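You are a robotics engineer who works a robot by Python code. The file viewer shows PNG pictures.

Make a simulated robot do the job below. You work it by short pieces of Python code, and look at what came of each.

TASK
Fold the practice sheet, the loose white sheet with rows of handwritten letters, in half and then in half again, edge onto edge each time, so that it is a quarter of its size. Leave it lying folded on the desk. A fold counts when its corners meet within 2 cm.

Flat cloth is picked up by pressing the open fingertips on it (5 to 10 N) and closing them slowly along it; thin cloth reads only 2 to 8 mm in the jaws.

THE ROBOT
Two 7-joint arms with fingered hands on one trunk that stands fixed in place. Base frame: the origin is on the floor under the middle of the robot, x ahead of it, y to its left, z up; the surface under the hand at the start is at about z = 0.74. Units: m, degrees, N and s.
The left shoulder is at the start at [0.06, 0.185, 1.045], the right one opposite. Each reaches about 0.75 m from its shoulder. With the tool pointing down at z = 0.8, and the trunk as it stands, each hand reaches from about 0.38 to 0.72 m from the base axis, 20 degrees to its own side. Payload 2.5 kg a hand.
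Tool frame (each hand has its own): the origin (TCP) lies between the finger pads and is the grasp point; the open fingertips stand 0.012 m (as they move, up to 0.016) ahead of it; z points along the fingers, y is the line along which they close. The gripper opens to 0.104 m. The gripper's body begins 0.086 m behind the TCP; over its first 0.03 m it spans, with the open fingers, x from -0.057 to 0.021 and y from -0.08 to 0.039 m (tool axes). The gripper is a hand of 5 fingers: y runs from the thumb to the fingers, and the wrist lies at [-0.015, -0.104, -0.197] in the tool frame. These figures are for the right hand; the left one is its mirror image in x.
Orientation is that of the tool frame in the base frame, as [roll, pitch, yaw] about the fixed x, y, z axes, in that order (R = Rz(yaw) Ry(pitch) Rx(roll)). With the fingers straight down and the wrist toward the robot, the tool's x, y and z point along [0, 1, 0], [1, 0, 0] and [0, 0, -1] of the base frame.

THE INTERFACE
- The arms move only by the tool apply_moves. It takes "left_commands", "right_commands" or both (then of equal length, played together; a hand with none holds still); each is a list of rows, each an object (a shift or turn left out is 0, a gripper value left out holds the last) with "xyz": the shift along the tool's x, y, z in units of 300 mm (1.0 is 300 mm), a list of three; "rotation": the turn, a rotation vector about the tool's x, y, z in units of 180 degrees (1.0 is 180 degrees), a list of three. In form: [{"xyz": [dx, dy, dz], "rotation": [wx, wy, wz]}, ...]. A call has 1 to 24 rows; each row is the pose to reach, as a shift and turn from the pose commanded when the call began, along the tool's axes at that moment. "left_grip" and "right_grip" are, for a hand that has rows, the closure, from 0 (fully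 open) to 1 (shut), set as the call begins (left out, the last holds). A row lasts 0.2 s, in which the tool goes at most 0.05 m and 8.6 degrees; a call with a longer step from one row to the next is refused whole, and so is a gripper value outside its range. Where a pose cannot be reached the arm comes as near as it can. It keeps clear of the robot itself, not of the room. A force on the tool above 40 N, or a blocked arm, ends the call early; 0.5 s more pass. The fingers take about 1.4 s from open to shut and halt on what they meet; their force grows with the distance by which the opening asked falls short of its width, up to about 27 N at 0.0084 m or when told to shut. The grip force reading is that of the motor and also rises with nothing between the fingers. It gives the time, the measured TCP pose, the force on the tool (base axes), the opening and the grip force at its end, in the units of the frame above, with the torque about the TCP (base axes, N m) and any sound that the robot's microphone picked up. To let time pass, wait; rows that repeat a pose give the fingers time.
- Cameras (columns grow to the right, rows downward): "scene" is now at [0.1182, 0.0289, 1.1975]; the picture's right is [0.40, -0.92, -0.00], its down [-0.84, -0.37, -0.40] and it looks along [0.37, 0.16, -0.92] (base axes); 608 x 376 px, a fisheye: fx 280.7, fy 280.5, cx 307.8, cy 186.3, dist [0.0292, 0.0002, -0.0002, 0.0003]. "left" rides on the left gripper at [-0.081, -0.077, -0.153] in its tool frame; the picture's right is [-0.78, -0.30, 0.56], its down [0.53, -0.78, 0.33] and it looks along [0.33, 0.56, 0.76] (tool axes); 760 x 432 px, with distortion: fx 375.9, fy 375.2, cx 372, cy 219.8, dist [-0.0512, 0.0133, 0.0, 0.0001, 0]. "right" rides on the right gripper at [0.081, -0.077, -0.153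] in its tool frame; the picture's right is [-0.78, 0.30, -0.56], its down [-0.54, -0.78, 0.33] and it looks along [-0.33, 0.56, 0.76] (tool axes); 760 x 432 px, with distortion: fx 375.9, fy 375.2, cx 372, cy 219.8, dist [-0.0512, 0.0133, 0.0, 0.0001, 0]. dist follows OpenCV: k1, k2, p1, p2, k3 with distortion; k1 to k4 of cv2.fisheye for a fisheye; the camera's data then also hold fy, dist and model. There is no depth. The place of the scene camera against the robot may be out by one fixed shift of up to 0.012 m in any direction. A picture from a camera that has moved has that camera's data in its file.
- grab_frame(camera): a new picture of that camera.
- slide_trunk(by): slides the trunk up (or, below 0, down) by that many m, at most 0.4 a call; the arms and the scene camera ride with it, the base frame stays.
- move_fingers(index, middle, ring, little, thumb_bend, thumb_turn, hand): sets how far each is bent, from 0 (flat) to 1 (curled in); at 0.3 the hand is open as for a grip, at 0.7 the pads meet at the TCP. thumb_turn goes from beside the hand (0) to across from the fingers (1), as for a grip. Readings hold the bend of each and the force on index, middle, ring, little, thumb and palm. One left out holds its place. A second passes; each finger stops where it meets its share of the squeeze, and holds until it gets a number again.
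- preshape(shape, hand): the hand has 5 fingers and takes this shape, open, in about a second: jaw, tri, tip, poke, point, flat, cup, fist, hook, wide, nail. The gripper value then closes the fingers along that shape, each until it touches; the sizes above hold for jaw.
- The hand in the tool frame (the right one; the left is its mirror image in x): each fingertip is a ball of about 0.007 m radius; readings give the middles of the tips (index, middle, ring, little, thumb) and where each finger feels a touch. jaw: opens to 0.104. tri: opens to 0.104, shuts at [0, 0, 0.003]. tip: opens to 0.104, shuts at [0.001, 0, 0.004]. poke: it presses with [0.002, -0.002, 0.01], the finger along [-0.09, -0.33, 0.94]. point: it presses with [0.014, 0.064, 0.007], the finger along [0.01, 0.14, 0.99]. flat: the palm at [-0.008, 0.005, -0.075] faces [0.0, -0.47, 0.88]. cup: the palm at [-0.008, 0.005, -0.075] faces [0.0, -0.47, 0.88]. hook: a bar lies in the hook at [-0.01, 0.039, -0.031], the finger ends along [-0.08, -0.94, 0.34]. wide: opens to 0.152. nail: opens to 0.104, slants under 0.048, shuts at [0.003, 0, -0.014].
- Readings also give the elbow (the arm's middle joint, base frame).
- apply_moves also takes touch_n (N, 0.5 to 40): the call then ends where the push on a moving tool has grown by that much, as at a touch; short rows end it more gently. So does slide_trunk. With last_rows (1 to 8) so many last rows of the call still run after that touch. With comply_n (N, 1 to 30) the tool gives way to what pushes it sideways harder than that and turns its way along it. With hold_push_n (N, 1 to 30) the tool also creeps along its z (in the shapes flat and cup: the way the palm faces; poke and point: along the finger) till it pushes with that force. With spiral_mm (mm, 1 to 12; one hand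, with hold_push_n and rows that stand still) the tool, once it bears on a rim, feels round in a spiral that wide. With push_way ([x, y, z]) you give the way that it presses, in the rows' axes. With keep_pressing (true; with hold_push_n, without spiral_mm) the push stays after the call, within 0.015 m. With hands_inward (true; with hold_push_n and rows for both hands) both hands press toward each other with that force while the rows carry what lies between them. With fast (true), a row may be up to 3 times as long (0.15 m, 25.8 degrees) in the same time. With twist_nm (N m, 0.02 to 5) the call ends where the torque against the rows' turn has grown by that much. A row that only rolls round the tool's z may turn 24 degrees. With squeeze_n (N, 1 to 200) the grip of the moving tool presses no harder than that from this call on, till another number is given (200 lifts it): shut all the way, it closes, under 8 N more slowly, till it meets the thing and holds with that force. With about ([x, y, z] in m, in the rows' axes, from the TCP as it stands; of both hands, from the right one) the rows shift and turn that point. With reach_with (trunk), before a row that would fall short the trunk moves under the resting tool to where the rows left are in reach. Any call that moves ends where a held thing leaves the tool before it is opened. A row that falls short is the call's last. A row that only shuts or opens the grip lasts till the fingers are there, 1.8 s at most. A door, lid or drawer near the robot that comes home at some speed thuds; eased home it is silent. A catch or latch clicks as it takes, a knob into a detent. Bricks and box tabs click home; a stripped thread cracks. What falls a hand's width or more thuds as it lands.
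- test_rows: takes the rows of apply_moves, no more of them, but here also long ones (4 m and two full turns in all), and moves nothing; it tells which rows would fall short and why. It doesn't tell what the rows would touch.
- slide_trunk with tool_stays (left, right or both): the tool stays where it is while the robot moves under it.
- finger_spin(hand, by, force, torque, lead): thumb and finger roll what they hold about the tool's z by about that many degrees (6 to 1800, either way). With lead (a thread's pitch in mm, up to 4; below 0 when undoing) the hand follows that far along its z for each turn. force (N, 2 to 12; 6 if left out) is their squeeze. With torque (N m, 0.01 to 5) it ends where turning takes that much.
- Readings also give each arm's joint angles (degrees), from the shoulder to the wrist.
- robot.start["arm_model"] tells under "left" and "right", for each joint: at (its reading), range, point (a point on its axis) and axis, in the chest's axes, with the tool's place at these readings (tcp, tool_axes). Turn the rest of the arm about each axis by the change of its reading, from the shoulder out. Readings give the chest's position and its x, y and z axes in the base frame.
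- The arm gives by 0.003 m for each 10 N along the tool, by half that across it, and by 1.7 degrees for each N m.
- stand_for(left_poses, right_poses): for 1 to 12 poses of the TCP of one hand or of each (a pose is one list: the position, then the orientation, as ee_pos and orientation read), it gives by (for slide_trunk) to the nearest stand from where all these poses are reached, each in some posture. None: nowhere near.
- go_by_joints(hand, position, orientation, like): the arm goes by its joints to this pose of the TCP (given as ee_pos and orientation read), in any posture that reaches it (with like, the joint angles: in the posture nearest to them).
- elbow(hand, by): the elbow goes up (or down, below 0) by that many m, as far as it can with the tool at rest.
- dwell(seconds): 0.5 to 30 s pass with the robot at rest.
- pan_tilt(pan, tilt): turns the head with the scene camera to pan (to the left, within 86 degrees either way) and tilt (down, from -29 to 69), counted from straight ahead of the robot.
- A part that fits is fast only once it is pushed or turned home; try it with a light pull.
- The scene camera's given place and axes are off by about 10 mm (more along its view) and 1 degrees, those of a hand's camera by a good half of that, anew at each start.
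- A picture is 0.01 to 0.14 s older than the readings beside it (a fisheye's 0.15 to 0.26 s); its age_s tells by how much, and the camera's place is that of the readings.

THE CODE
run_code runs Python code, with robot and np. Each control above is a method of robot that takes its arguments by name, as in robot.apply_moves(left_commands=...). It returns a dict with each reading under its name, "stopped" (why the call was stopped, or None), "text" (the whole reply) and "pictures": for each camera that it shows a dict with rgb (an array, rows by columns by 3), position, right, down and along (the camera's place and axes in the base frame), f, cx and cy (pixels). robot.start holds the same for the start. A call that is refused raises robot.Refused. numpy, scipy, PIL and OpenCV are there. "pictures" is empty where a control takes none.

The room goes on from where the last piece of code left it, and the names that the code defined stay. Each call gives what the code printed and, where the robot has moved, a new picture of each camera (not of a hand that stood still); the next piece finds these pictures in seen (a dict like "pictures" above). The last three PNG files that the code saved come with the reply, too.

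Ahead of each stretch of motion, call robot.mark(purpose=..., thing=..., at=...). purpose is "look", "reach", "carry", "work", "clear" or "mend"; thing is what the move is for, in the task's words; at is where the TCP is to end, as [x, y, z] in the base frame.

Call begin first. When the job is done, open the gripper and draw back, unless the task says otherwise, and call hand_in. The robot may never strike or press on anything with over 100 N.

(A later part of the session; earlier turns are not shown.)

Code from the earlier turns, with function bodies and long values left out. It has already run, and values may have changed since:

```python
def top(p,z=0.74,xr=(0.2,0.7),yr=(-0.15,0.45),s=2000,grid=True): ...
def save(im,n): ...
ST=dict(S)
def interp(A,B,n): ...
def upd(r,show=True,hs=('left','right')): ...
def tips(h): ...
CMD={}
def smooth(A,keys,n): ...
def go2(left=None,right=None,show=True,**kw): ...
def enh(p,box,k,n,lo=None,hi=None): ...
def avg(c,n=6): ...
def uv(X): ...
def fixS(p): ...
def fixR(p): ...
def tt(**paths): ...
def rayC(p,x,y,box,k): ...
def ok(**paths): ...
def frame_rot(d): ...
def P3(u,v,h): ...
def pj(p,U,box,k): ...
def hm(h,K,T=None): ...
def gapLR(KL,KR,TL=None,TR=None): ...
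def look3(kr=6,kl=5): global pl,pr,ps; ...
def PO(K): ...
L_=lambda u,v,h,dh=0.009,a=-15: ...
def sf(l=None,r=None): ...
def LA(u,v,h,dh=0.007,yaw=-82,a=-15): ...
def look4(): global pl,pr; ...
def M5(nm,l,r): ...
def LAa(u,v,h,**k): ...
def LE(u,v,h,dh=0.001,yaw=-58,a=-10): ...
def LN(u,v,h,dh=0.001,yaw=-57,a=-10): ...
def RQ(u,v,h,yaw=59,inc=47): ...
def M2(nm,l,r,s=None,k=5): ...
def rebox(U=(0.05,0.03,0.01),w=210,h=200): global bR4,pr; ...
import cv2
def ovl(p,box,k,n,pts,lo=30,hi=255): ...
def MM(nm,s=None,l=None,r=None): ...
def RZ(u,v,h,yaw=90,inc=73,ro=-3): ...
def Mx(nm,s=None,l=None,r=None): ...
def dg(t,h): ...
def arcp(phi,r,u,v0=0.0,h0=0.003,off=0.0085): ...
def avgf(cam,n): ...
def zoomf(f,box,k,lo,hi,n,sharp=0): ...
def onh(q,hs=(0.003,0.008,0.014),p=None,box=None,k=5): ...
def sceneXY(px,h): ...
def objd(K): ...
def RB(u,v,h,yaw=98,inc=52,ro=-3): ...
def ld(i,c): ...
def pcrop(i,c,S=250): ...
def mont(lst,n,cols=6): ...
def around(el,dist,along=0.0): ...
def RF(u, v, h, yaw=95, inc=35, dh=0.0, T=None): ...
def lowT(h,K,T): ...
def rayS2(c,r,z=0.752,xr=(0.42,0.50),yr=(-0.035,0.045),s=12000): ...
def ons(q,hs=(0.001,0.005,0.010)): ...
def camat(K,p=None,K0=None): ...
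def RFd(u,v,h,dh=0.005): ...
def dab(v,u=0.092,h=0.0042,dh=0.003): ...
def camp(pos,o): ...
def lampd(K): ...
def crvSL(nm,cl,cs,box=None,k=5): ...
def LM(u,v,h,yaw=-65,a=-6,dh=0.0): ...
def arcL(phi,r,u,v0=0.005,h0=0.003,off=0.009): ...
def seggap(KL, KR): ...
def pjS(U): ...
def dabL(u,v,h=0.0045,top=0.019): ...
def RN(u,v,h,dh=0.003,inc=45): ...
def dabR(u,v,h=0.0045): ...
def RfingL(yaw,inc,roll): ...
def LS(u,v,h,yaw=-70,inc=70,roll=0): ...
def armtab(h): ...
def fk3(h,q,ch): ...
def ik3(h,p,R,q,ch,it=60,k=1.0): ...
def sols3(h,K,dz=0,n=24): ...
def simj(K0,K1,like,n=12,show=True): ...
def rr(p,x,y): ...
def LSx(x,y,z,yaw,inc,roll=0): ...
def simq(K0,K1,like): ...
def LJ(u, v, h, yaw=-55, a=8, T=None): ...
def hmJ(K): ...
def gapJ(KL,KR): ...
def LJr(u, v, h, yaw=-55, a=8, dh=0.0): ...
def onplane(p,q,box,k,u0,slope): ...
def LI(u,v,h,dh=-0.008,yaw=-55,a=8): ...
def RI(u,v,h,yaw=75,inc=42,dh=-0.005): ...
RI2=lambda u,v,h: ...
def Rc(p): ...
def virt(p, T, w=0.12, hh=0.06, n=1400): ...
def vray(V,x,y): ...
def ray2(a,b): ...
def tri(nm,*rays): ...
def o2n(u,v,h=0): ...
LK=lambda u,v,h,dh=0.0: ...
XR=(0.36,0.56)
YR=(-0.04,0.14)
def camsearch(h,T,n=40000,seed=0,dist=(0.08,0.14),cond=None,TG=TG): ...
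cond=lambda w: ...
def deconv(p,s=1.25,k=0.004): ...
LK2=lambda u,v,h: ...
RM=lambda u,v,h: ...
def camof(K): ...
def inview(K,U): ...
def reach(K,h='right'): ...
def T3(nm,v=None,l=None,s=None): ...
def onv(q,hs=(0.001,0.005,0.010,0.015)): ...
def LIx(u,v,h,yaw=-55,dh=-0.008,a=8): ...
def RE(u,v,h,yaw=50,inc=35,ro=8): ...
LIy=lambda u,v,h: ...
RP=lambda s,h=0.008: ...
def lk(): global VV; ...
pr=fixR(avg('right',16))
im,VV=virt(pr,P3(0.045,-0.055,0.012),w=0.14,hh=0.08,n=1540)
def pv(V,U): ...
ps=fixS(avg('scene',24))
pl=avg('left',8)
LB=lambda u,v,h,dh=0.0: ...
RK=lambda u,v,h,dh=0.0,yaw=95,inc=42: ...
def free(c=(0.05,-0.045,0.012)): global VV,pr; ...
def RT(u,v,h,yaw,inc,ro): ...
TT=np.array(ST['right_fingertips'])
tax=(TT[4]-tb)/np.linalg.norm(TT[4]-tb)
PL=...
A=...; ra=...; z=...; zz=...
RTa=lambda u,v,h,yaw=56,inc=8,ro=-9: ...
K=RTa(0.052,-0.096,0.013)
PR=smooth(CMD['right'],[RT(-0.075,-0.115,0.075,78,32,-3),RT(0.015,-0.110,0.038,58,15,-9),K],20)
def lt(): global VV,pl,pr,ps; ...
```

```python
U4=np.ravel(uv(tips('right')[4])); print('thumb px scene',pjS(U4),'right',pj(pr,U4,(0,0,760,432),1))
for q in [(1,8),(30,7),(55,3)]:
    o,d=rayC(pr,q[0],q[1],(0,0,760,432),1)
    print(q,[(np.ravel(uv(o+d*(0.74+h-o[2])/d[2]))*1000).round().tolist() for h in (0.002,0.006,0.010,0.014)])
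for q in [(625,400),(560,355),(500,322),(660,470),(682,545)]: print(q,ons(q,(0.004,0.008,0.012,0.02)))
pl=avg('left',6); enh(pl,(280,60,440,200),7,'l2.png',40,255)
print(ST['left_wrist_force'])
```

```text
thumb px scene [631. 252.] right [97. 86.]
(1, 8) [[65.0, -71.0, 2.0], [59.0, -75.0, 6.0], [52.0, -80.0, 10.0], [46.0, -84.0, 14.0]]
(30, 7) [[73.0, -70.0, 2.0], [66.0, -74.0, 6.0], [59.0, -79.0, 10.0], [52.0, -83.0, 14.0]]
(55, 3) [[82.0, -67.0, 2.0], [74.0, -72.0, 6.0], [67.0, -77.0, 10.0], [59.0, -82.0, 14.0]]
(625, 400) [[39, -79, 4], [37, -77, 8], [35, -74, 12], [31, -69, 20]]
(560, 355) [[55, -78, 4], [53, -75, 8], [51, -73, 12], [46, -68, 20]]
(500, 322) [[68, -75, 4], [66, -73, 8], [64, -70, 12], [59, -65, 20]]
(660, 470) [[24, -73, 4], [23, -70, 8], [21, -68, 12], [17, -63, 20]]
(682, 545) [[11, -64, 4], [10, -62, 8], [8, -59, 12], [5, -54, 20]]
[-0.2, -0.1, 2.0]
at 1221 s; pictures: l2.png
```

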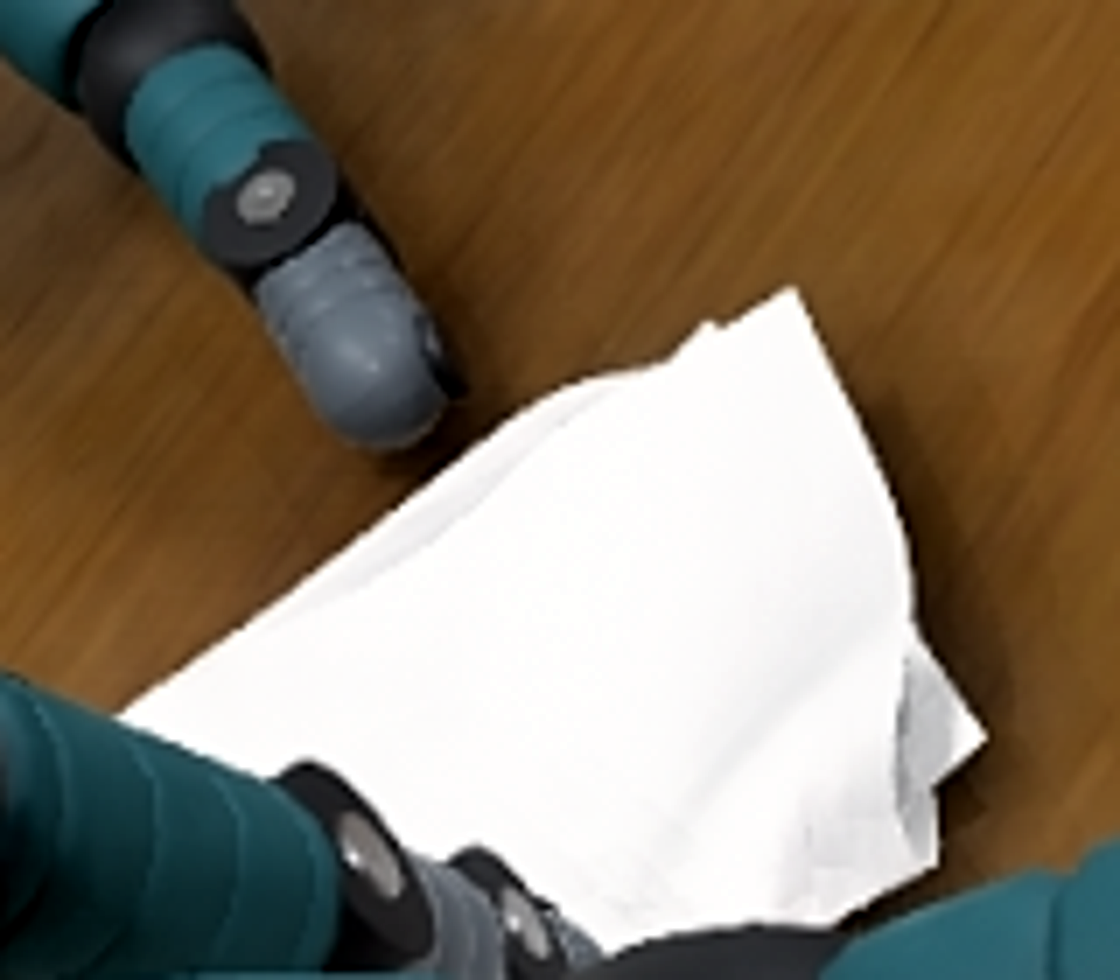

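```python
PR=smooth(CMD['right'],[RTa(0.052,-0.093,0.0095),RTa(0.052,-0.086,0.0100),RTa(0.052,-0.080,0.0125)],8)
PL=interp(CMD['left'],LK2(0.072,-0.004,0.0035),8); ok(left=PL,right=PR)
robot.mark(purpose='mend',thing='practice sheet',at=[float(x) for x in PR[-1][0]])
r=go2(left=PL,right=PR,touch_n=8)
def lt():
    global pr,ps,pl
    avg('right',3); pr=fixR(avg('right',6)); ps=fixS(avg('scene',8)); pl=avg('left',6)
    save(cv2.resize(np.clip(np.array(pr['rgb'],float),0,255).astype(np.uint8)[0:200,0:300],None,fx=4,fy=4,interpolation=cv2.INTER_CUBIC),'r.png')
    save(top(ps,0.745,(0.40,0.54),(-0.03,0.11),7000),'s2.png'); enh(pl,(280,50,440,190),7,'l2.png',40,255)
    print(np.ravel(uv(tips('right')[4])).round(4),ST['right_bend'])
lt()
```

```text
stopped: None t 1223.4 chest [0.0031, 0.0006, 1.0555]
left [0.3921, 0.1147, 0.743] [170.9, 6.6, 50.8] F [-0.4, 1.5, 2.5] w 0.1547 g 0.1 ff [0.0, 0.1, 0.0, 0.1, 0.0, 0.1] q [27.4, 61.9, -50.1, 123.1, 52.1, -42.3, 18.3]
right [0.628, 0.0245, 0.7159] [149.5, 9.6, 147.4] F [0.6, -0.3, -0.8] w 0.1608 g 0.0 ff [0.0, 0.1, 0.0, 0.1, 0.0, 0.0] q [48.5, 1.5, -24.9, 35.9, -94.7, 41.0, 92.8]
[ 0.0516 -0.0812  0.0119] [0.0, 0.0, 0.0, 0.01, 0.24, 0.01]
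at 1223 s; pictures: scene, right, r.png, s2.png, l2.png
```

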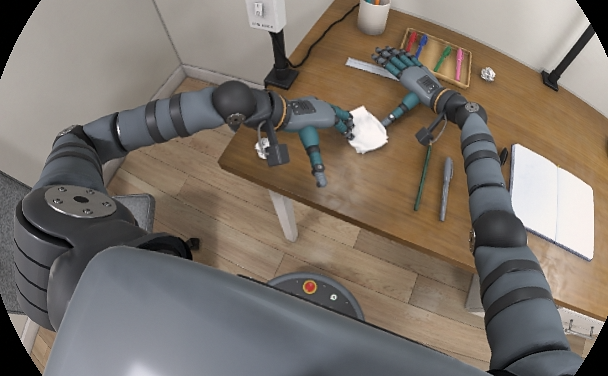

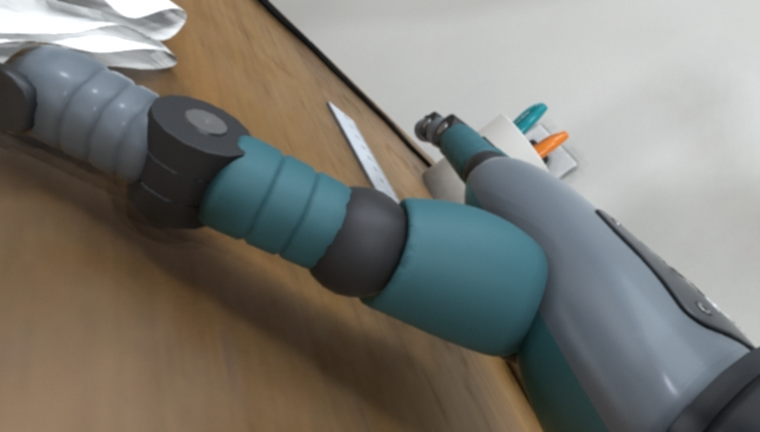

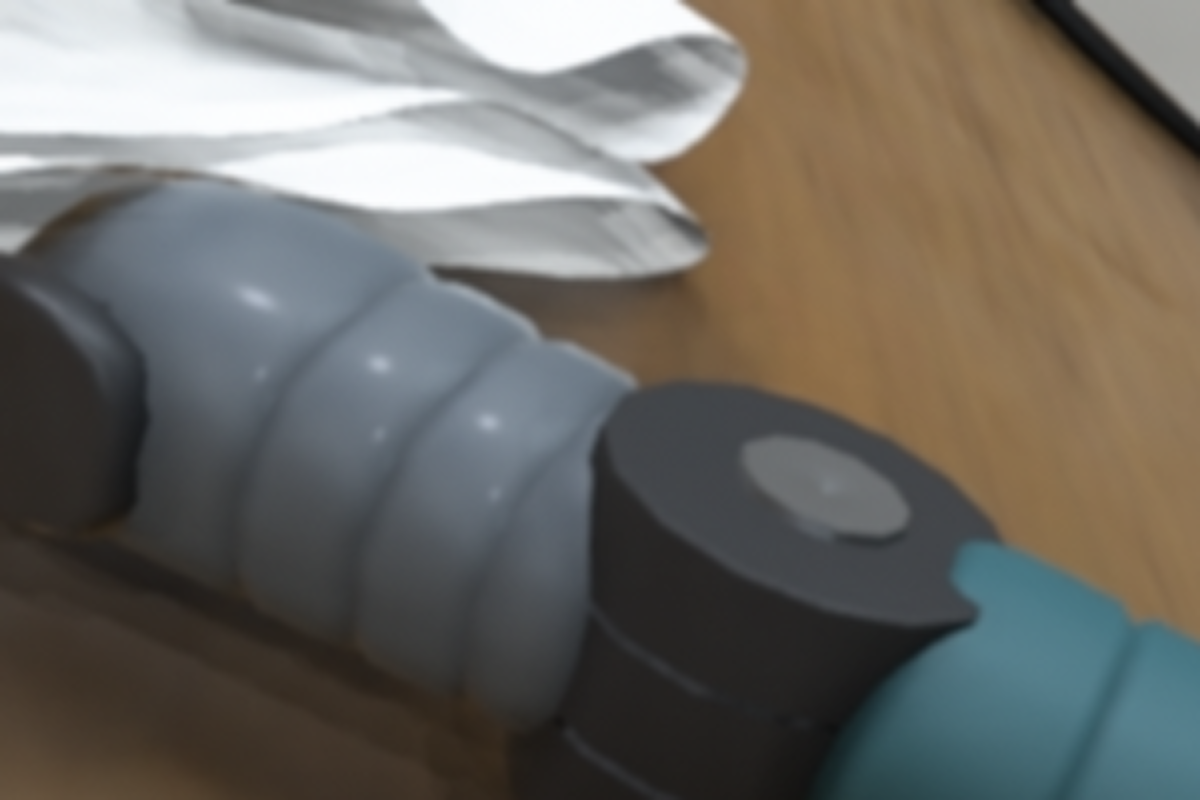

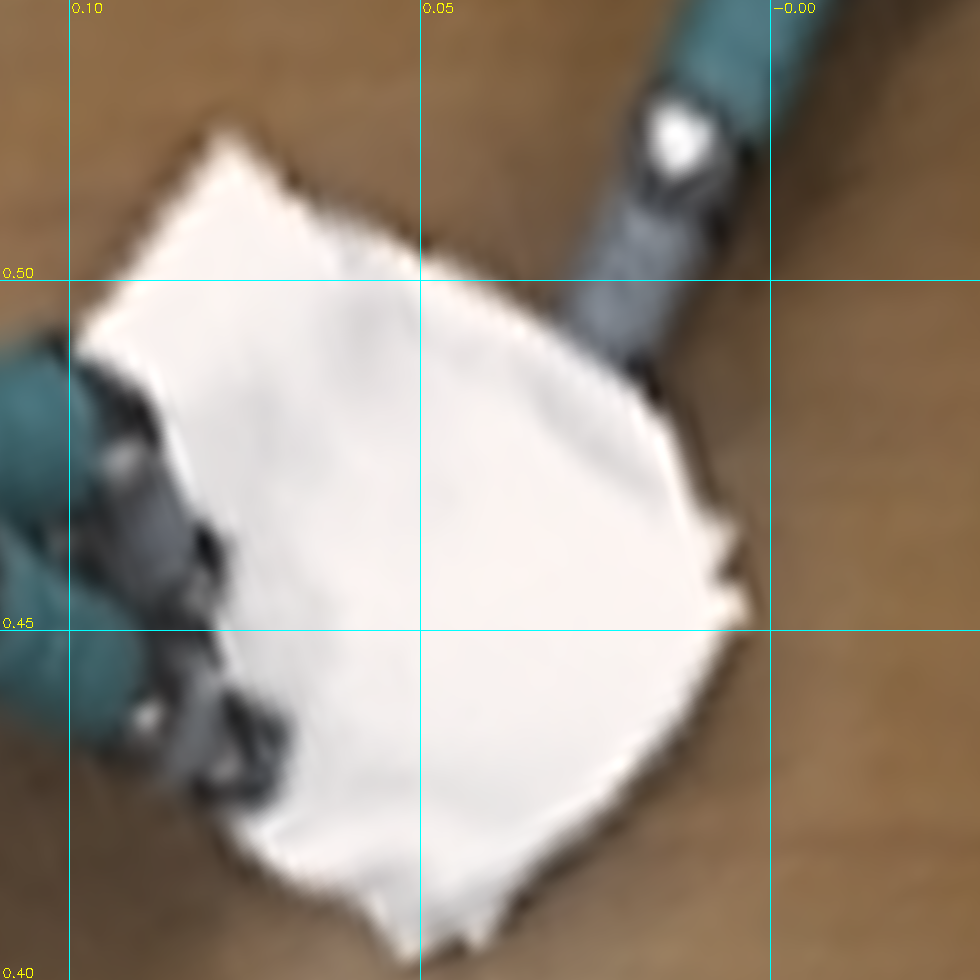

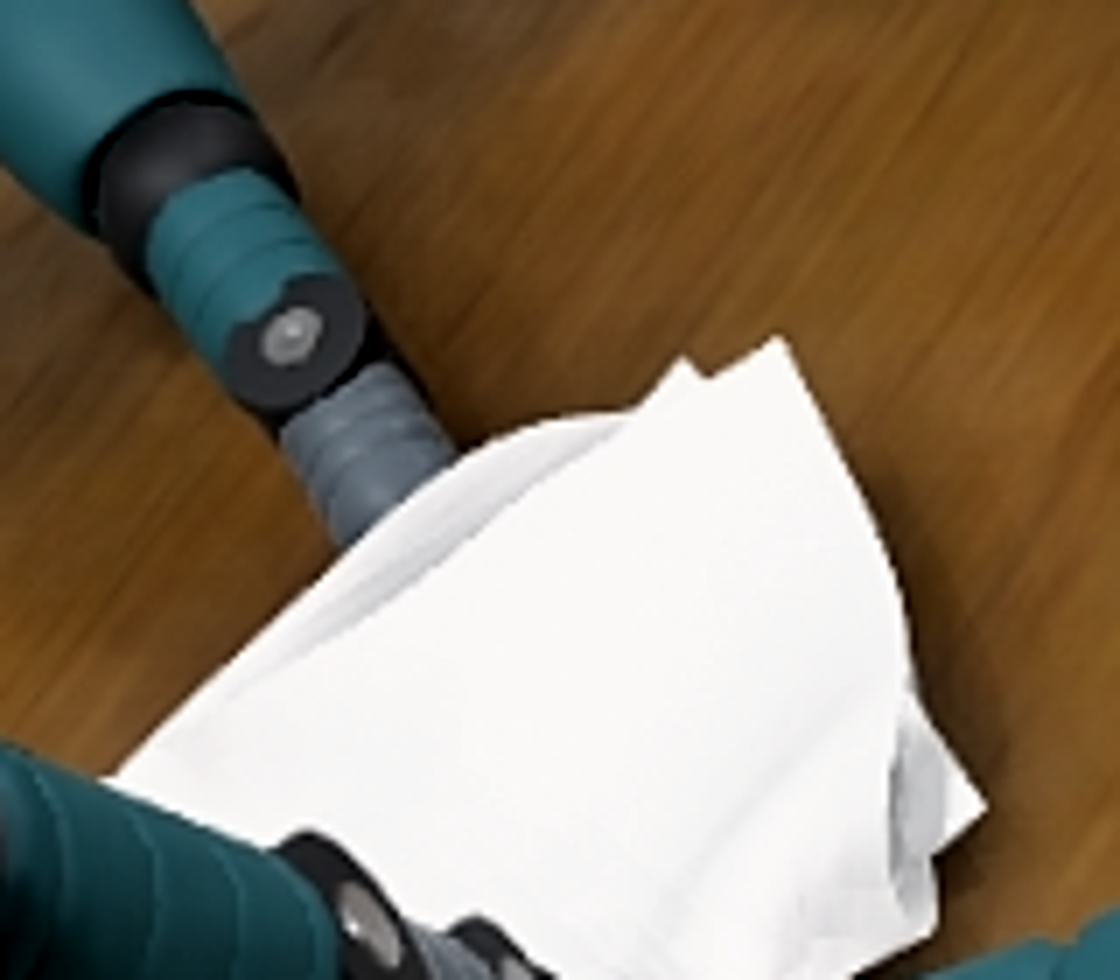

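```python
PR=smooth(CMD['right'],[RTa(0.053,-0.075,0.0135),RTa(0.054,-0.068,0.0135)],6); ok(right=PR)
robot.mark(purpose='mend',thing='practice sheet',at=[float(x) for x in PR[-1][0]])
r=go2(right=PR,touch_n=6); lt()
```

```text
stopped: None t 1225.1 chest [0.0031, 0.0006, 1.0555]
right [0.6201, 0.0343, 0.7173] [149.6, 9.6, 147.4] F [-0.3, 0.6, 0.1] w 0.1607 g 0.0 ff [0.0, 0.1, 0.1, 0.0, 0.0, 0.1] q [46.1, 2.1, -26.9, 41.4, -97.2, 39.6, 97.8]
[ 0.0533 -0.0688  0.0117] [0.0, 0.0, 0.0, 0.01, 0.22, 0.01]
at 1225 s; pictures: scene, right, r.png, s2.png, l2.png
```

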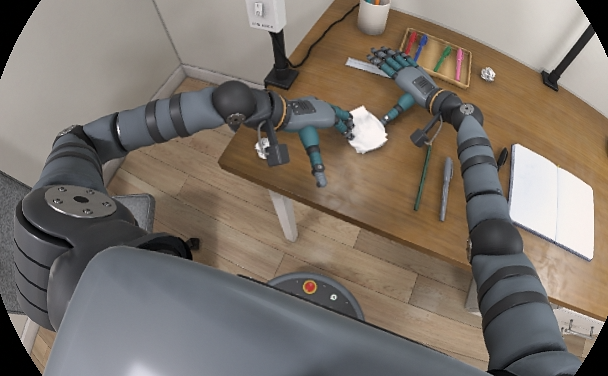

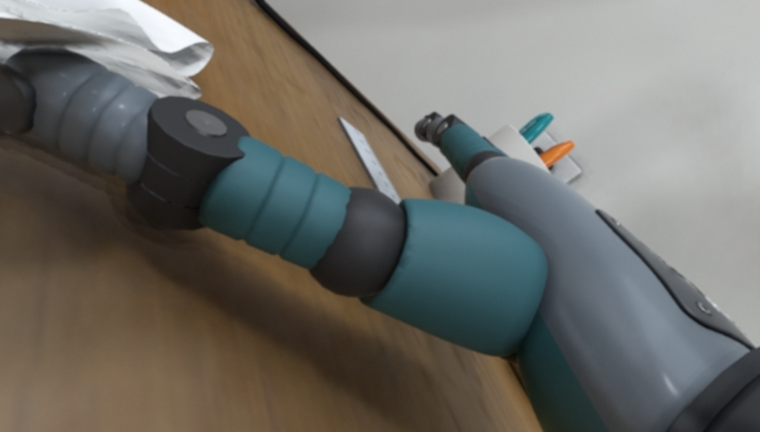

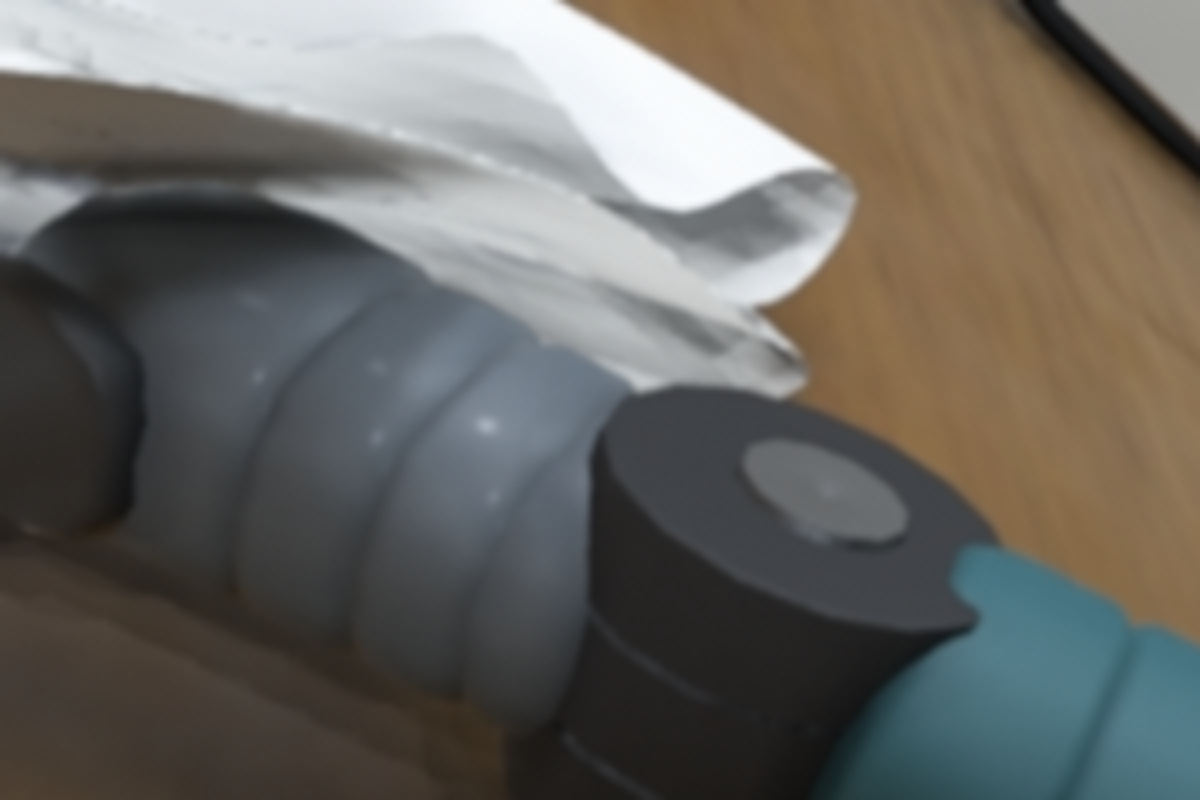

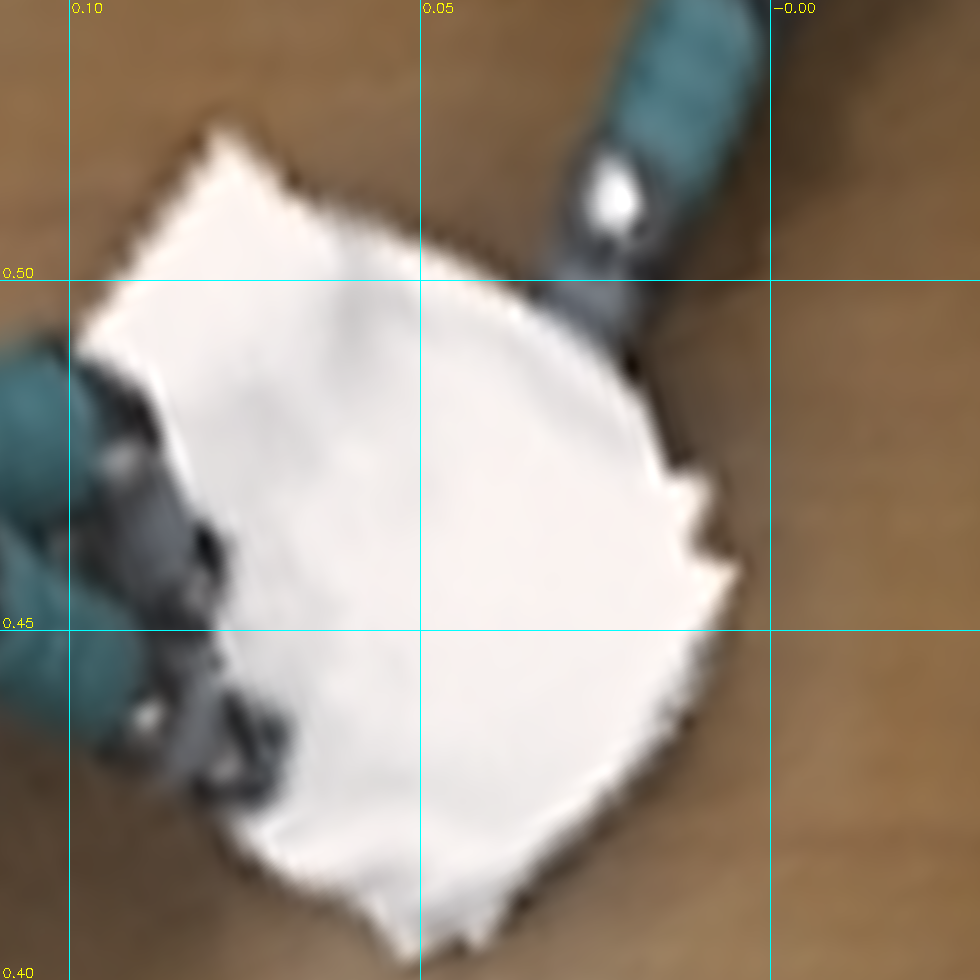

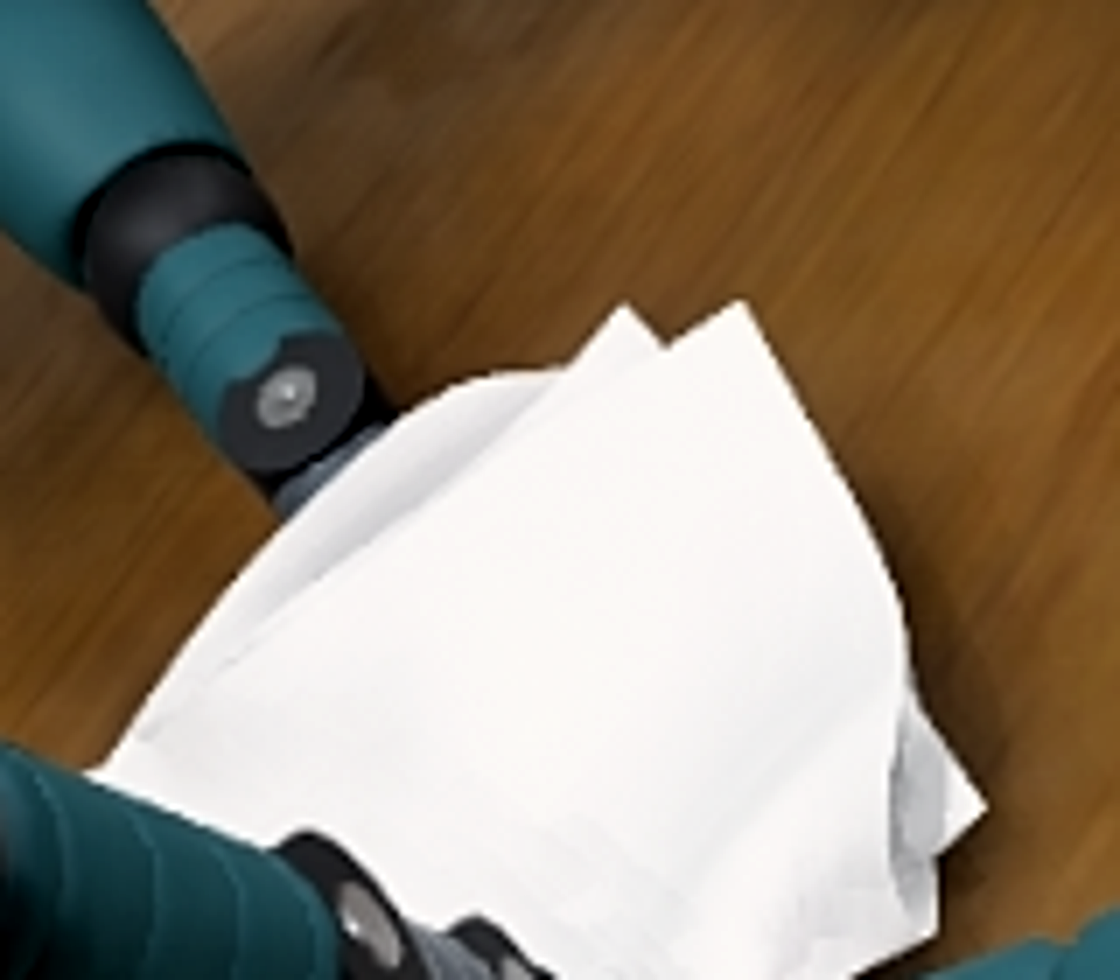

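```python
PR=smooth(CMD['right'],[RTa(0.047,-0.067,0.0140),RTa(0.040,-0.069,0.0140)],7); ok(right=PR)
robot.mark(purpose='mend',thing='practice sheet',at=[float(x) for x in PR[-1][0]])
r=go2(right=PR,touch_n=6); lt()
```

```text
stopped: None t 1226.8 chest [0.0029, 0.0004, 1.0555]
right [0.6113, 0.0226, 0.718] [149.5, 9.7, 147.2] F [0.1, -0.2, -0.1] w 0.1606 g 0.1 ff [0.0, 0.0, 0.1, 0.0, 0.0, 0.0] q [43.2, 5.2, -27.7, 47.8, -98.4, 40.3, 101.4]
[ 0.0389 -0.0691  0.0121] [0.0, 0.0, 0.0, 0.01, 0.21, 0.02]
at 1227 s; pictures: scene, right, r.png, s2.png, l2.png
```

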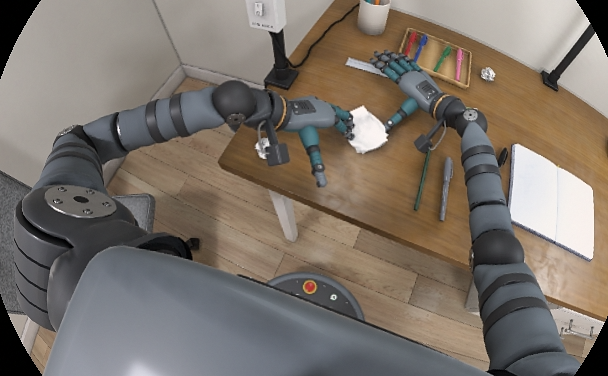

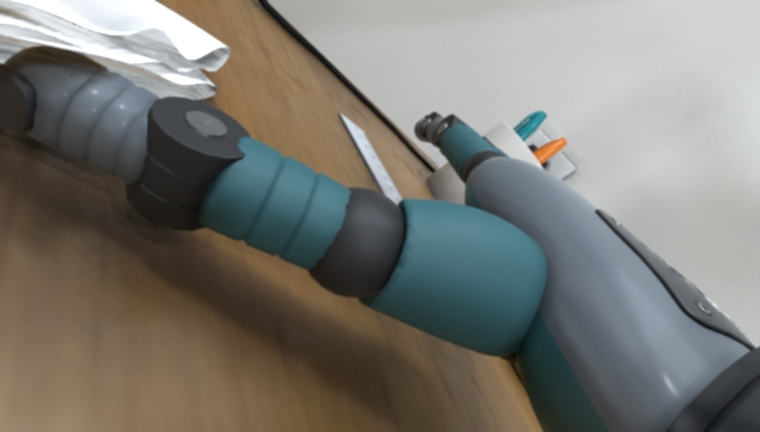

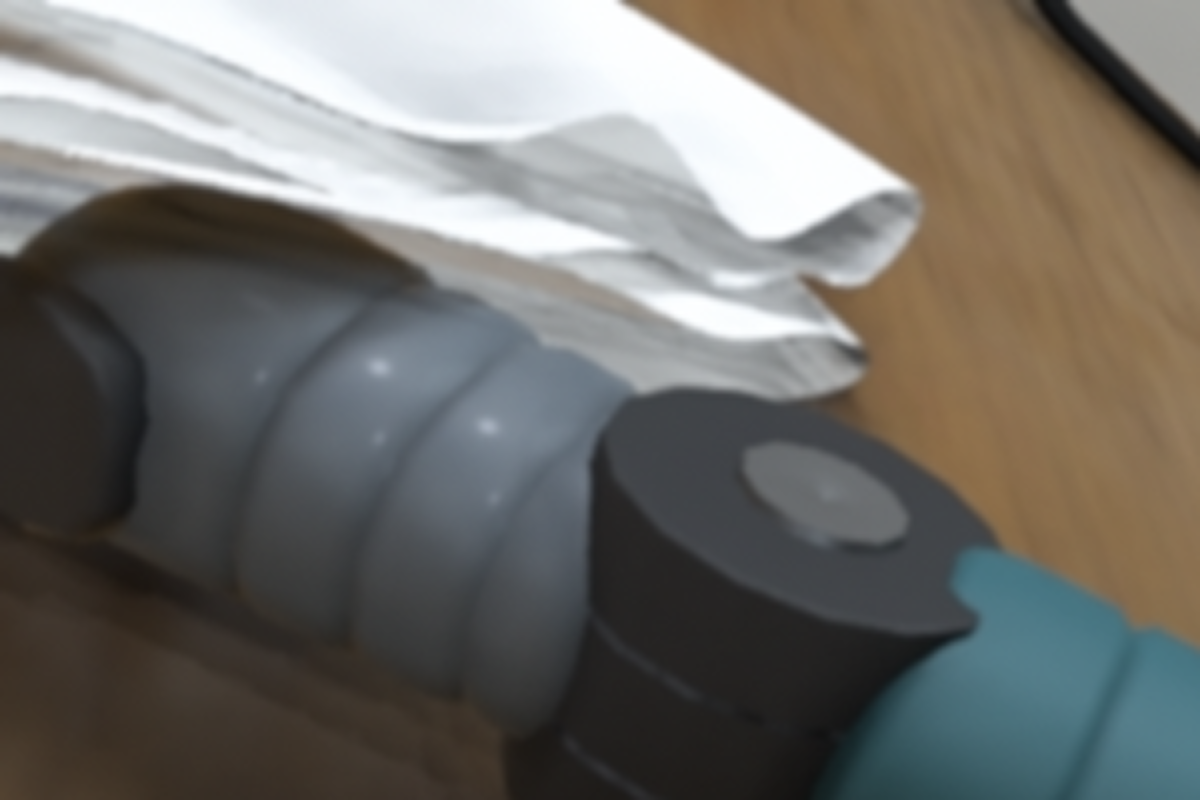

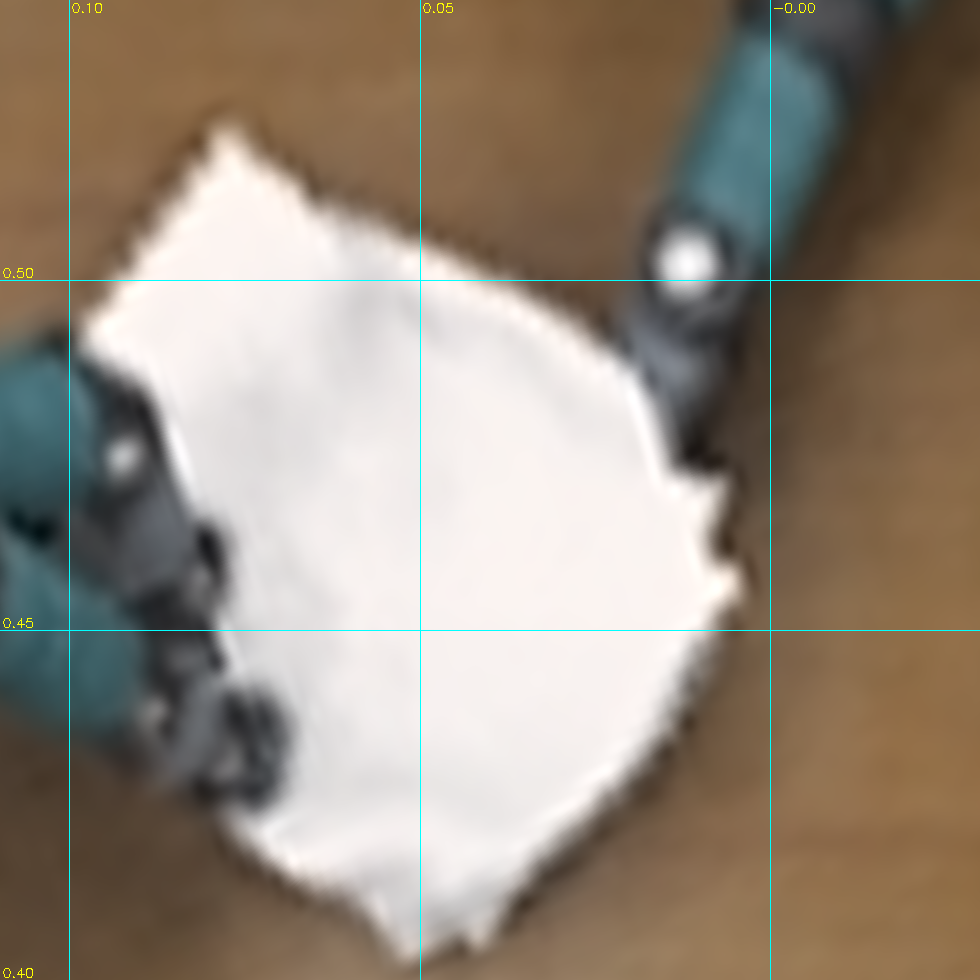

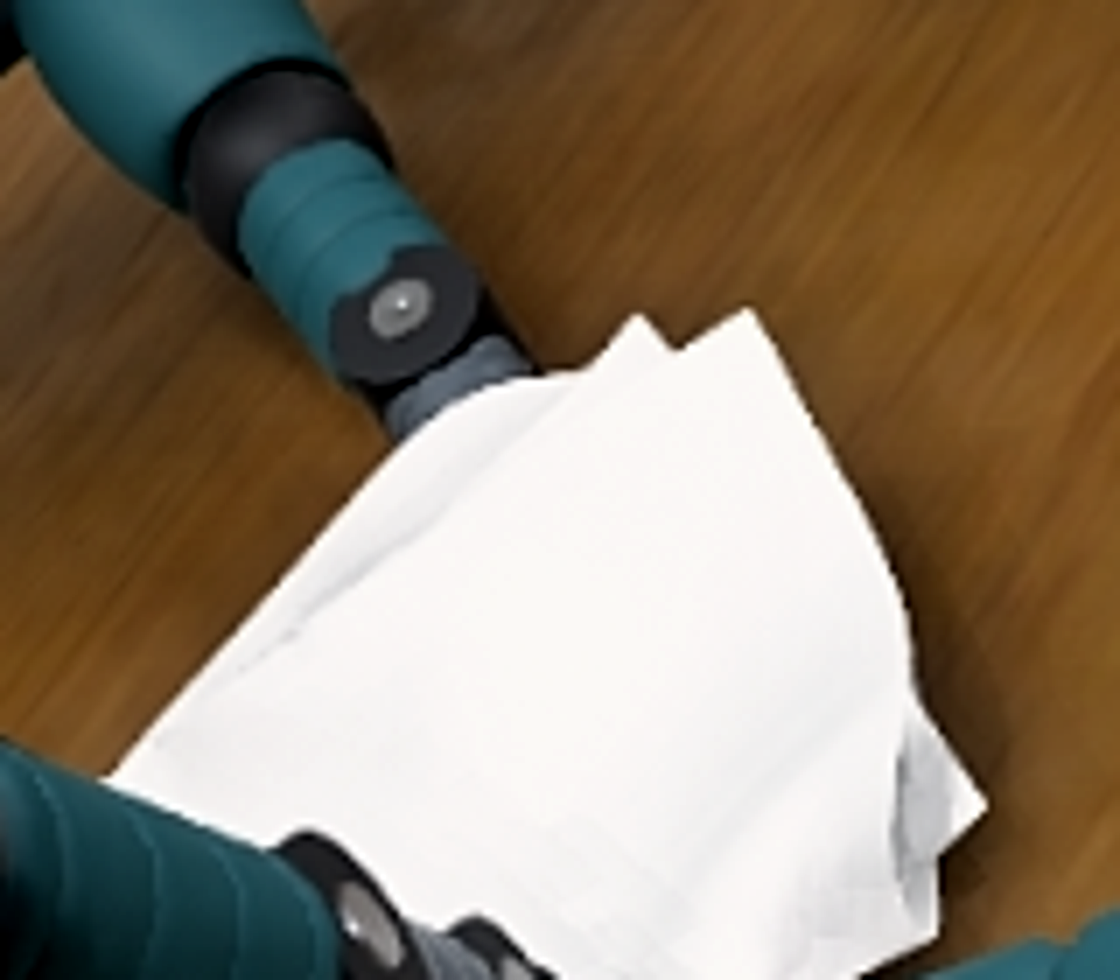

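```python
for q in [(1,36),(40,43),(80,53)]:
    o,d=rayC(pr,q[0],q[1],(0,0,760,432),1)
    print(q,[(np.ravel(uv(o+d*(0.74+h-o[2])/d[2]))*1000).round().tolist() for h in (0.016,0.020,0.024,0.028)])
PR=smooth(CMD['right'],[RTa(0.030,-0.0685,0.0150)],5); ok(right=PR)
robot.mark(purpose='mend',thing='practice sheet',at=[float(x) for x in PR[-1][0]])
r=go2(right=PR,touch_n=6); lt()
```

```text
(1, 36) [[29.0, -59.0, 16.0], [23.0, -63.0, 20.0], [18.0, -67.0, 24.0], [12.0, -71.0, 28.0]]
(40, 43) [[35.0, -60.0, 16.0], [28.0, -64.0, 20.0], [22.0, -68.0, 24.0], [16.0, -72.0, 28.0]]
(80, 53) [[41.0, -62.0, 16.0], [34.0, -66.0, 20.0], [27.0, -69.0, 24.0], [20.0, -73.0, 28.0]]
stopped: None t 1228.9 chest [0.0029, 0.0004, 1.0555]
right [0.6067, 0.0155, 0.7192] [149.5, 9.6, 147.3] F [0.9, 0.1, 0.4] w 0.1607 g 0.1 ff [0.0, 0.1, 0.0, 0.0, 0.1, 0.0] q [41.5, 7.0, -28.0, 51.6, -99.0, 40.7, 103.6]
[ 0.0303 -0.0703  0.0135] [0.0, 0.0, 0.0, 0.01, 0.2, 0.02]
at 1229 s; pictures: scene, right, r.png, s2.png, l2.png
```

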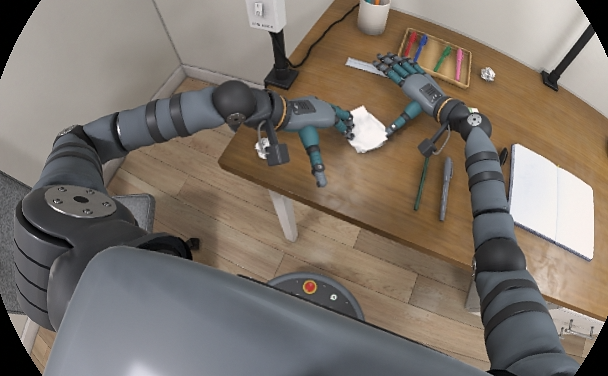

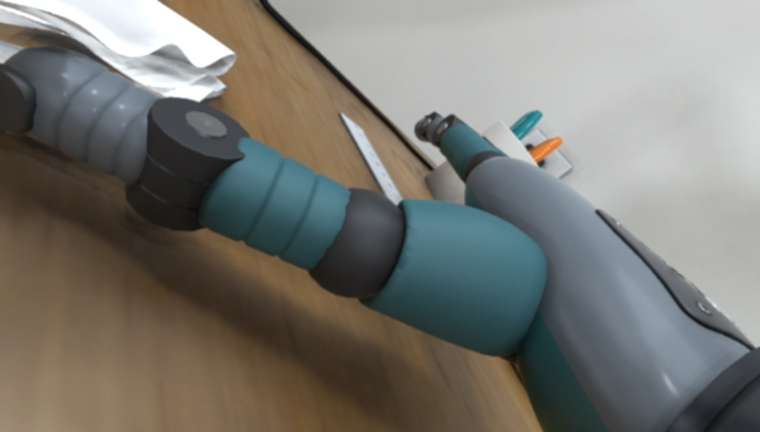

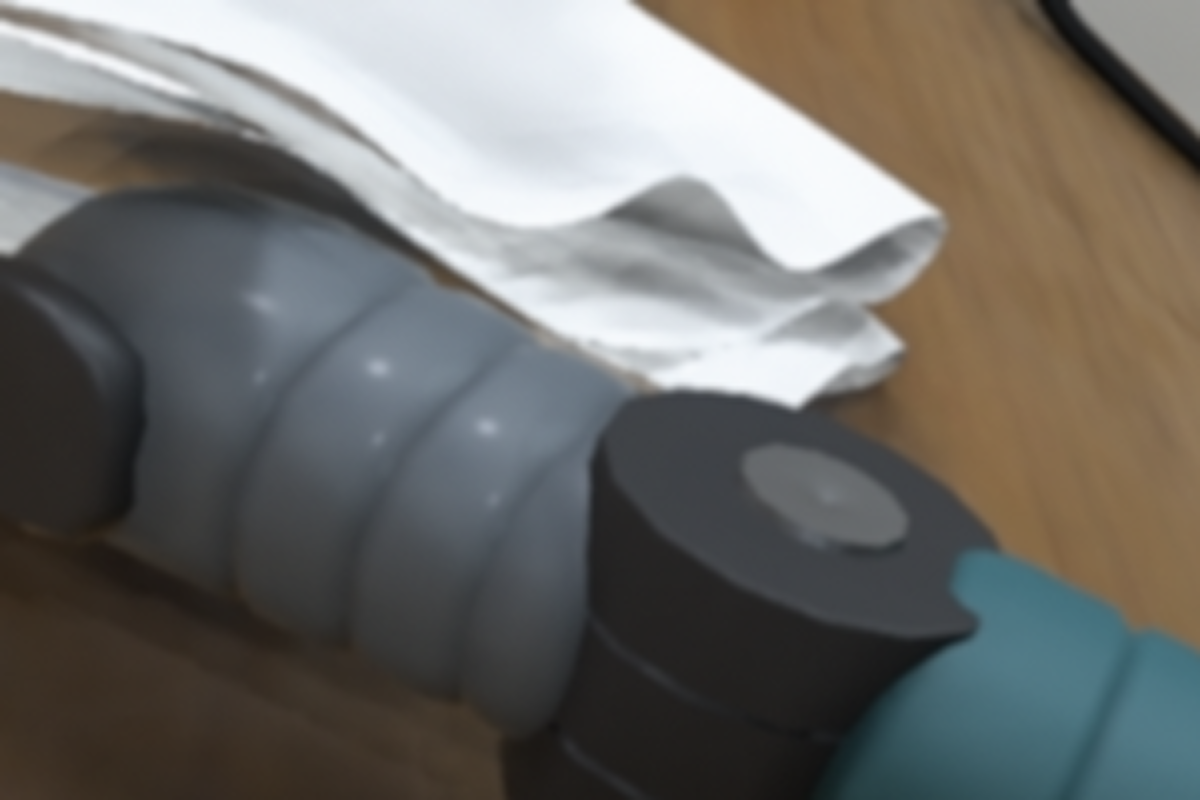

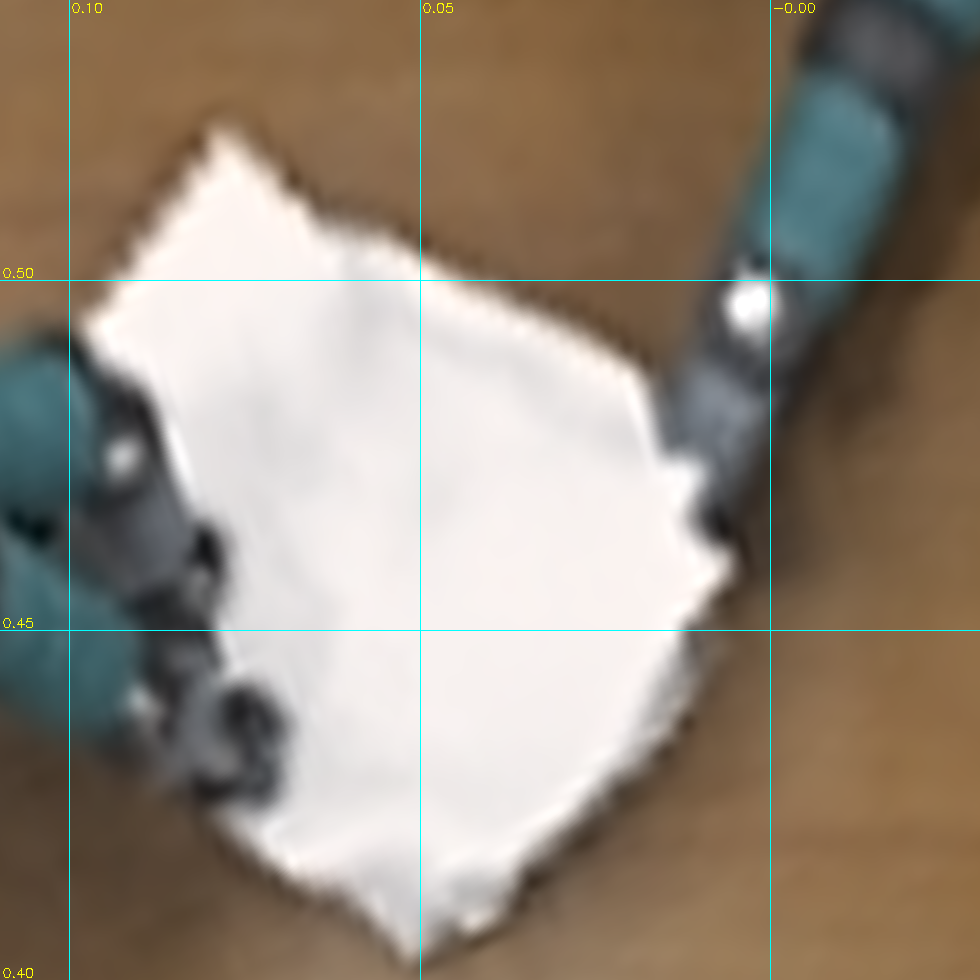

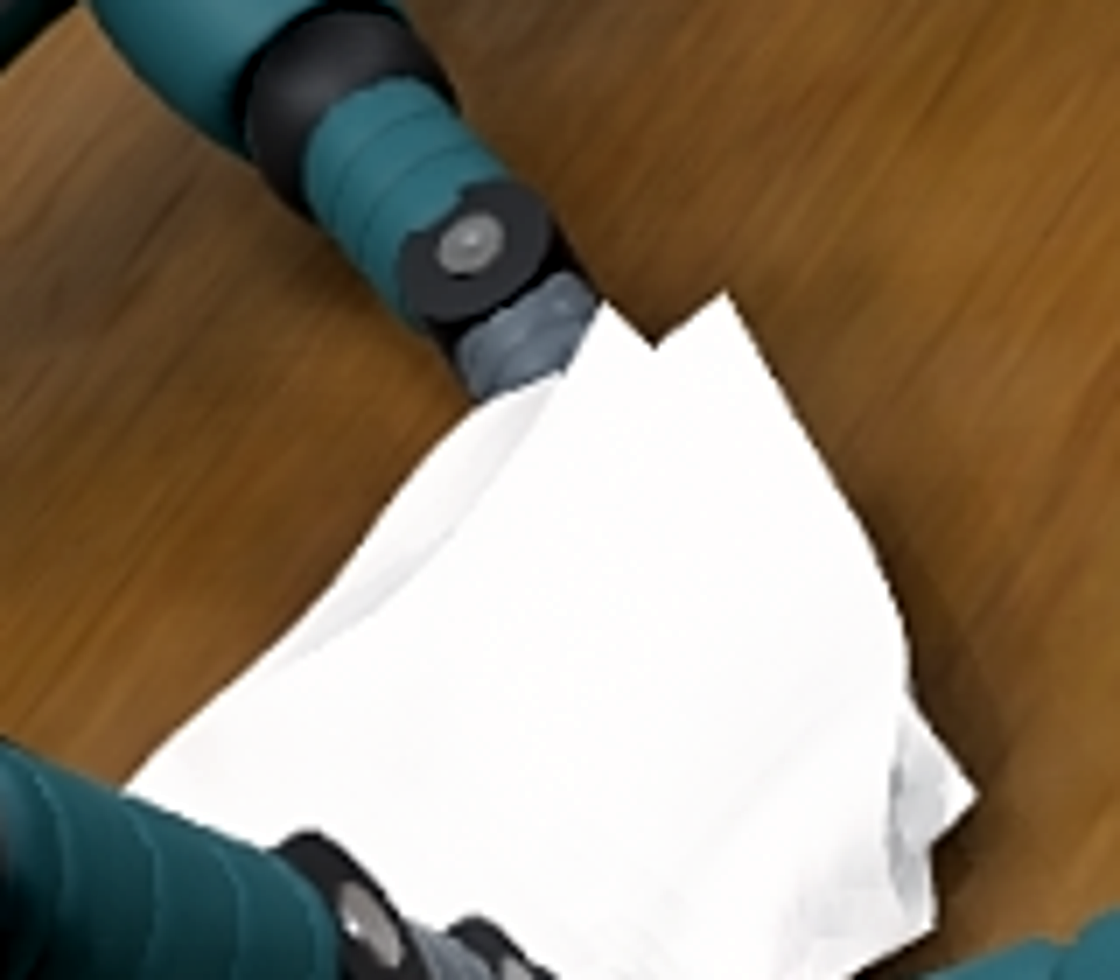

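```python
upd(robot.move_fingers(thumb_bend=0.33,hand='right'),False); lt()
```

```text
[ 0.0438 -0.0689  0.0143] [0.0, 0.0, 0.0, 0.01, 0.33, 0.01]
at 1230 s; pictures: scene, right, r.png, s2.png, l2.png
```

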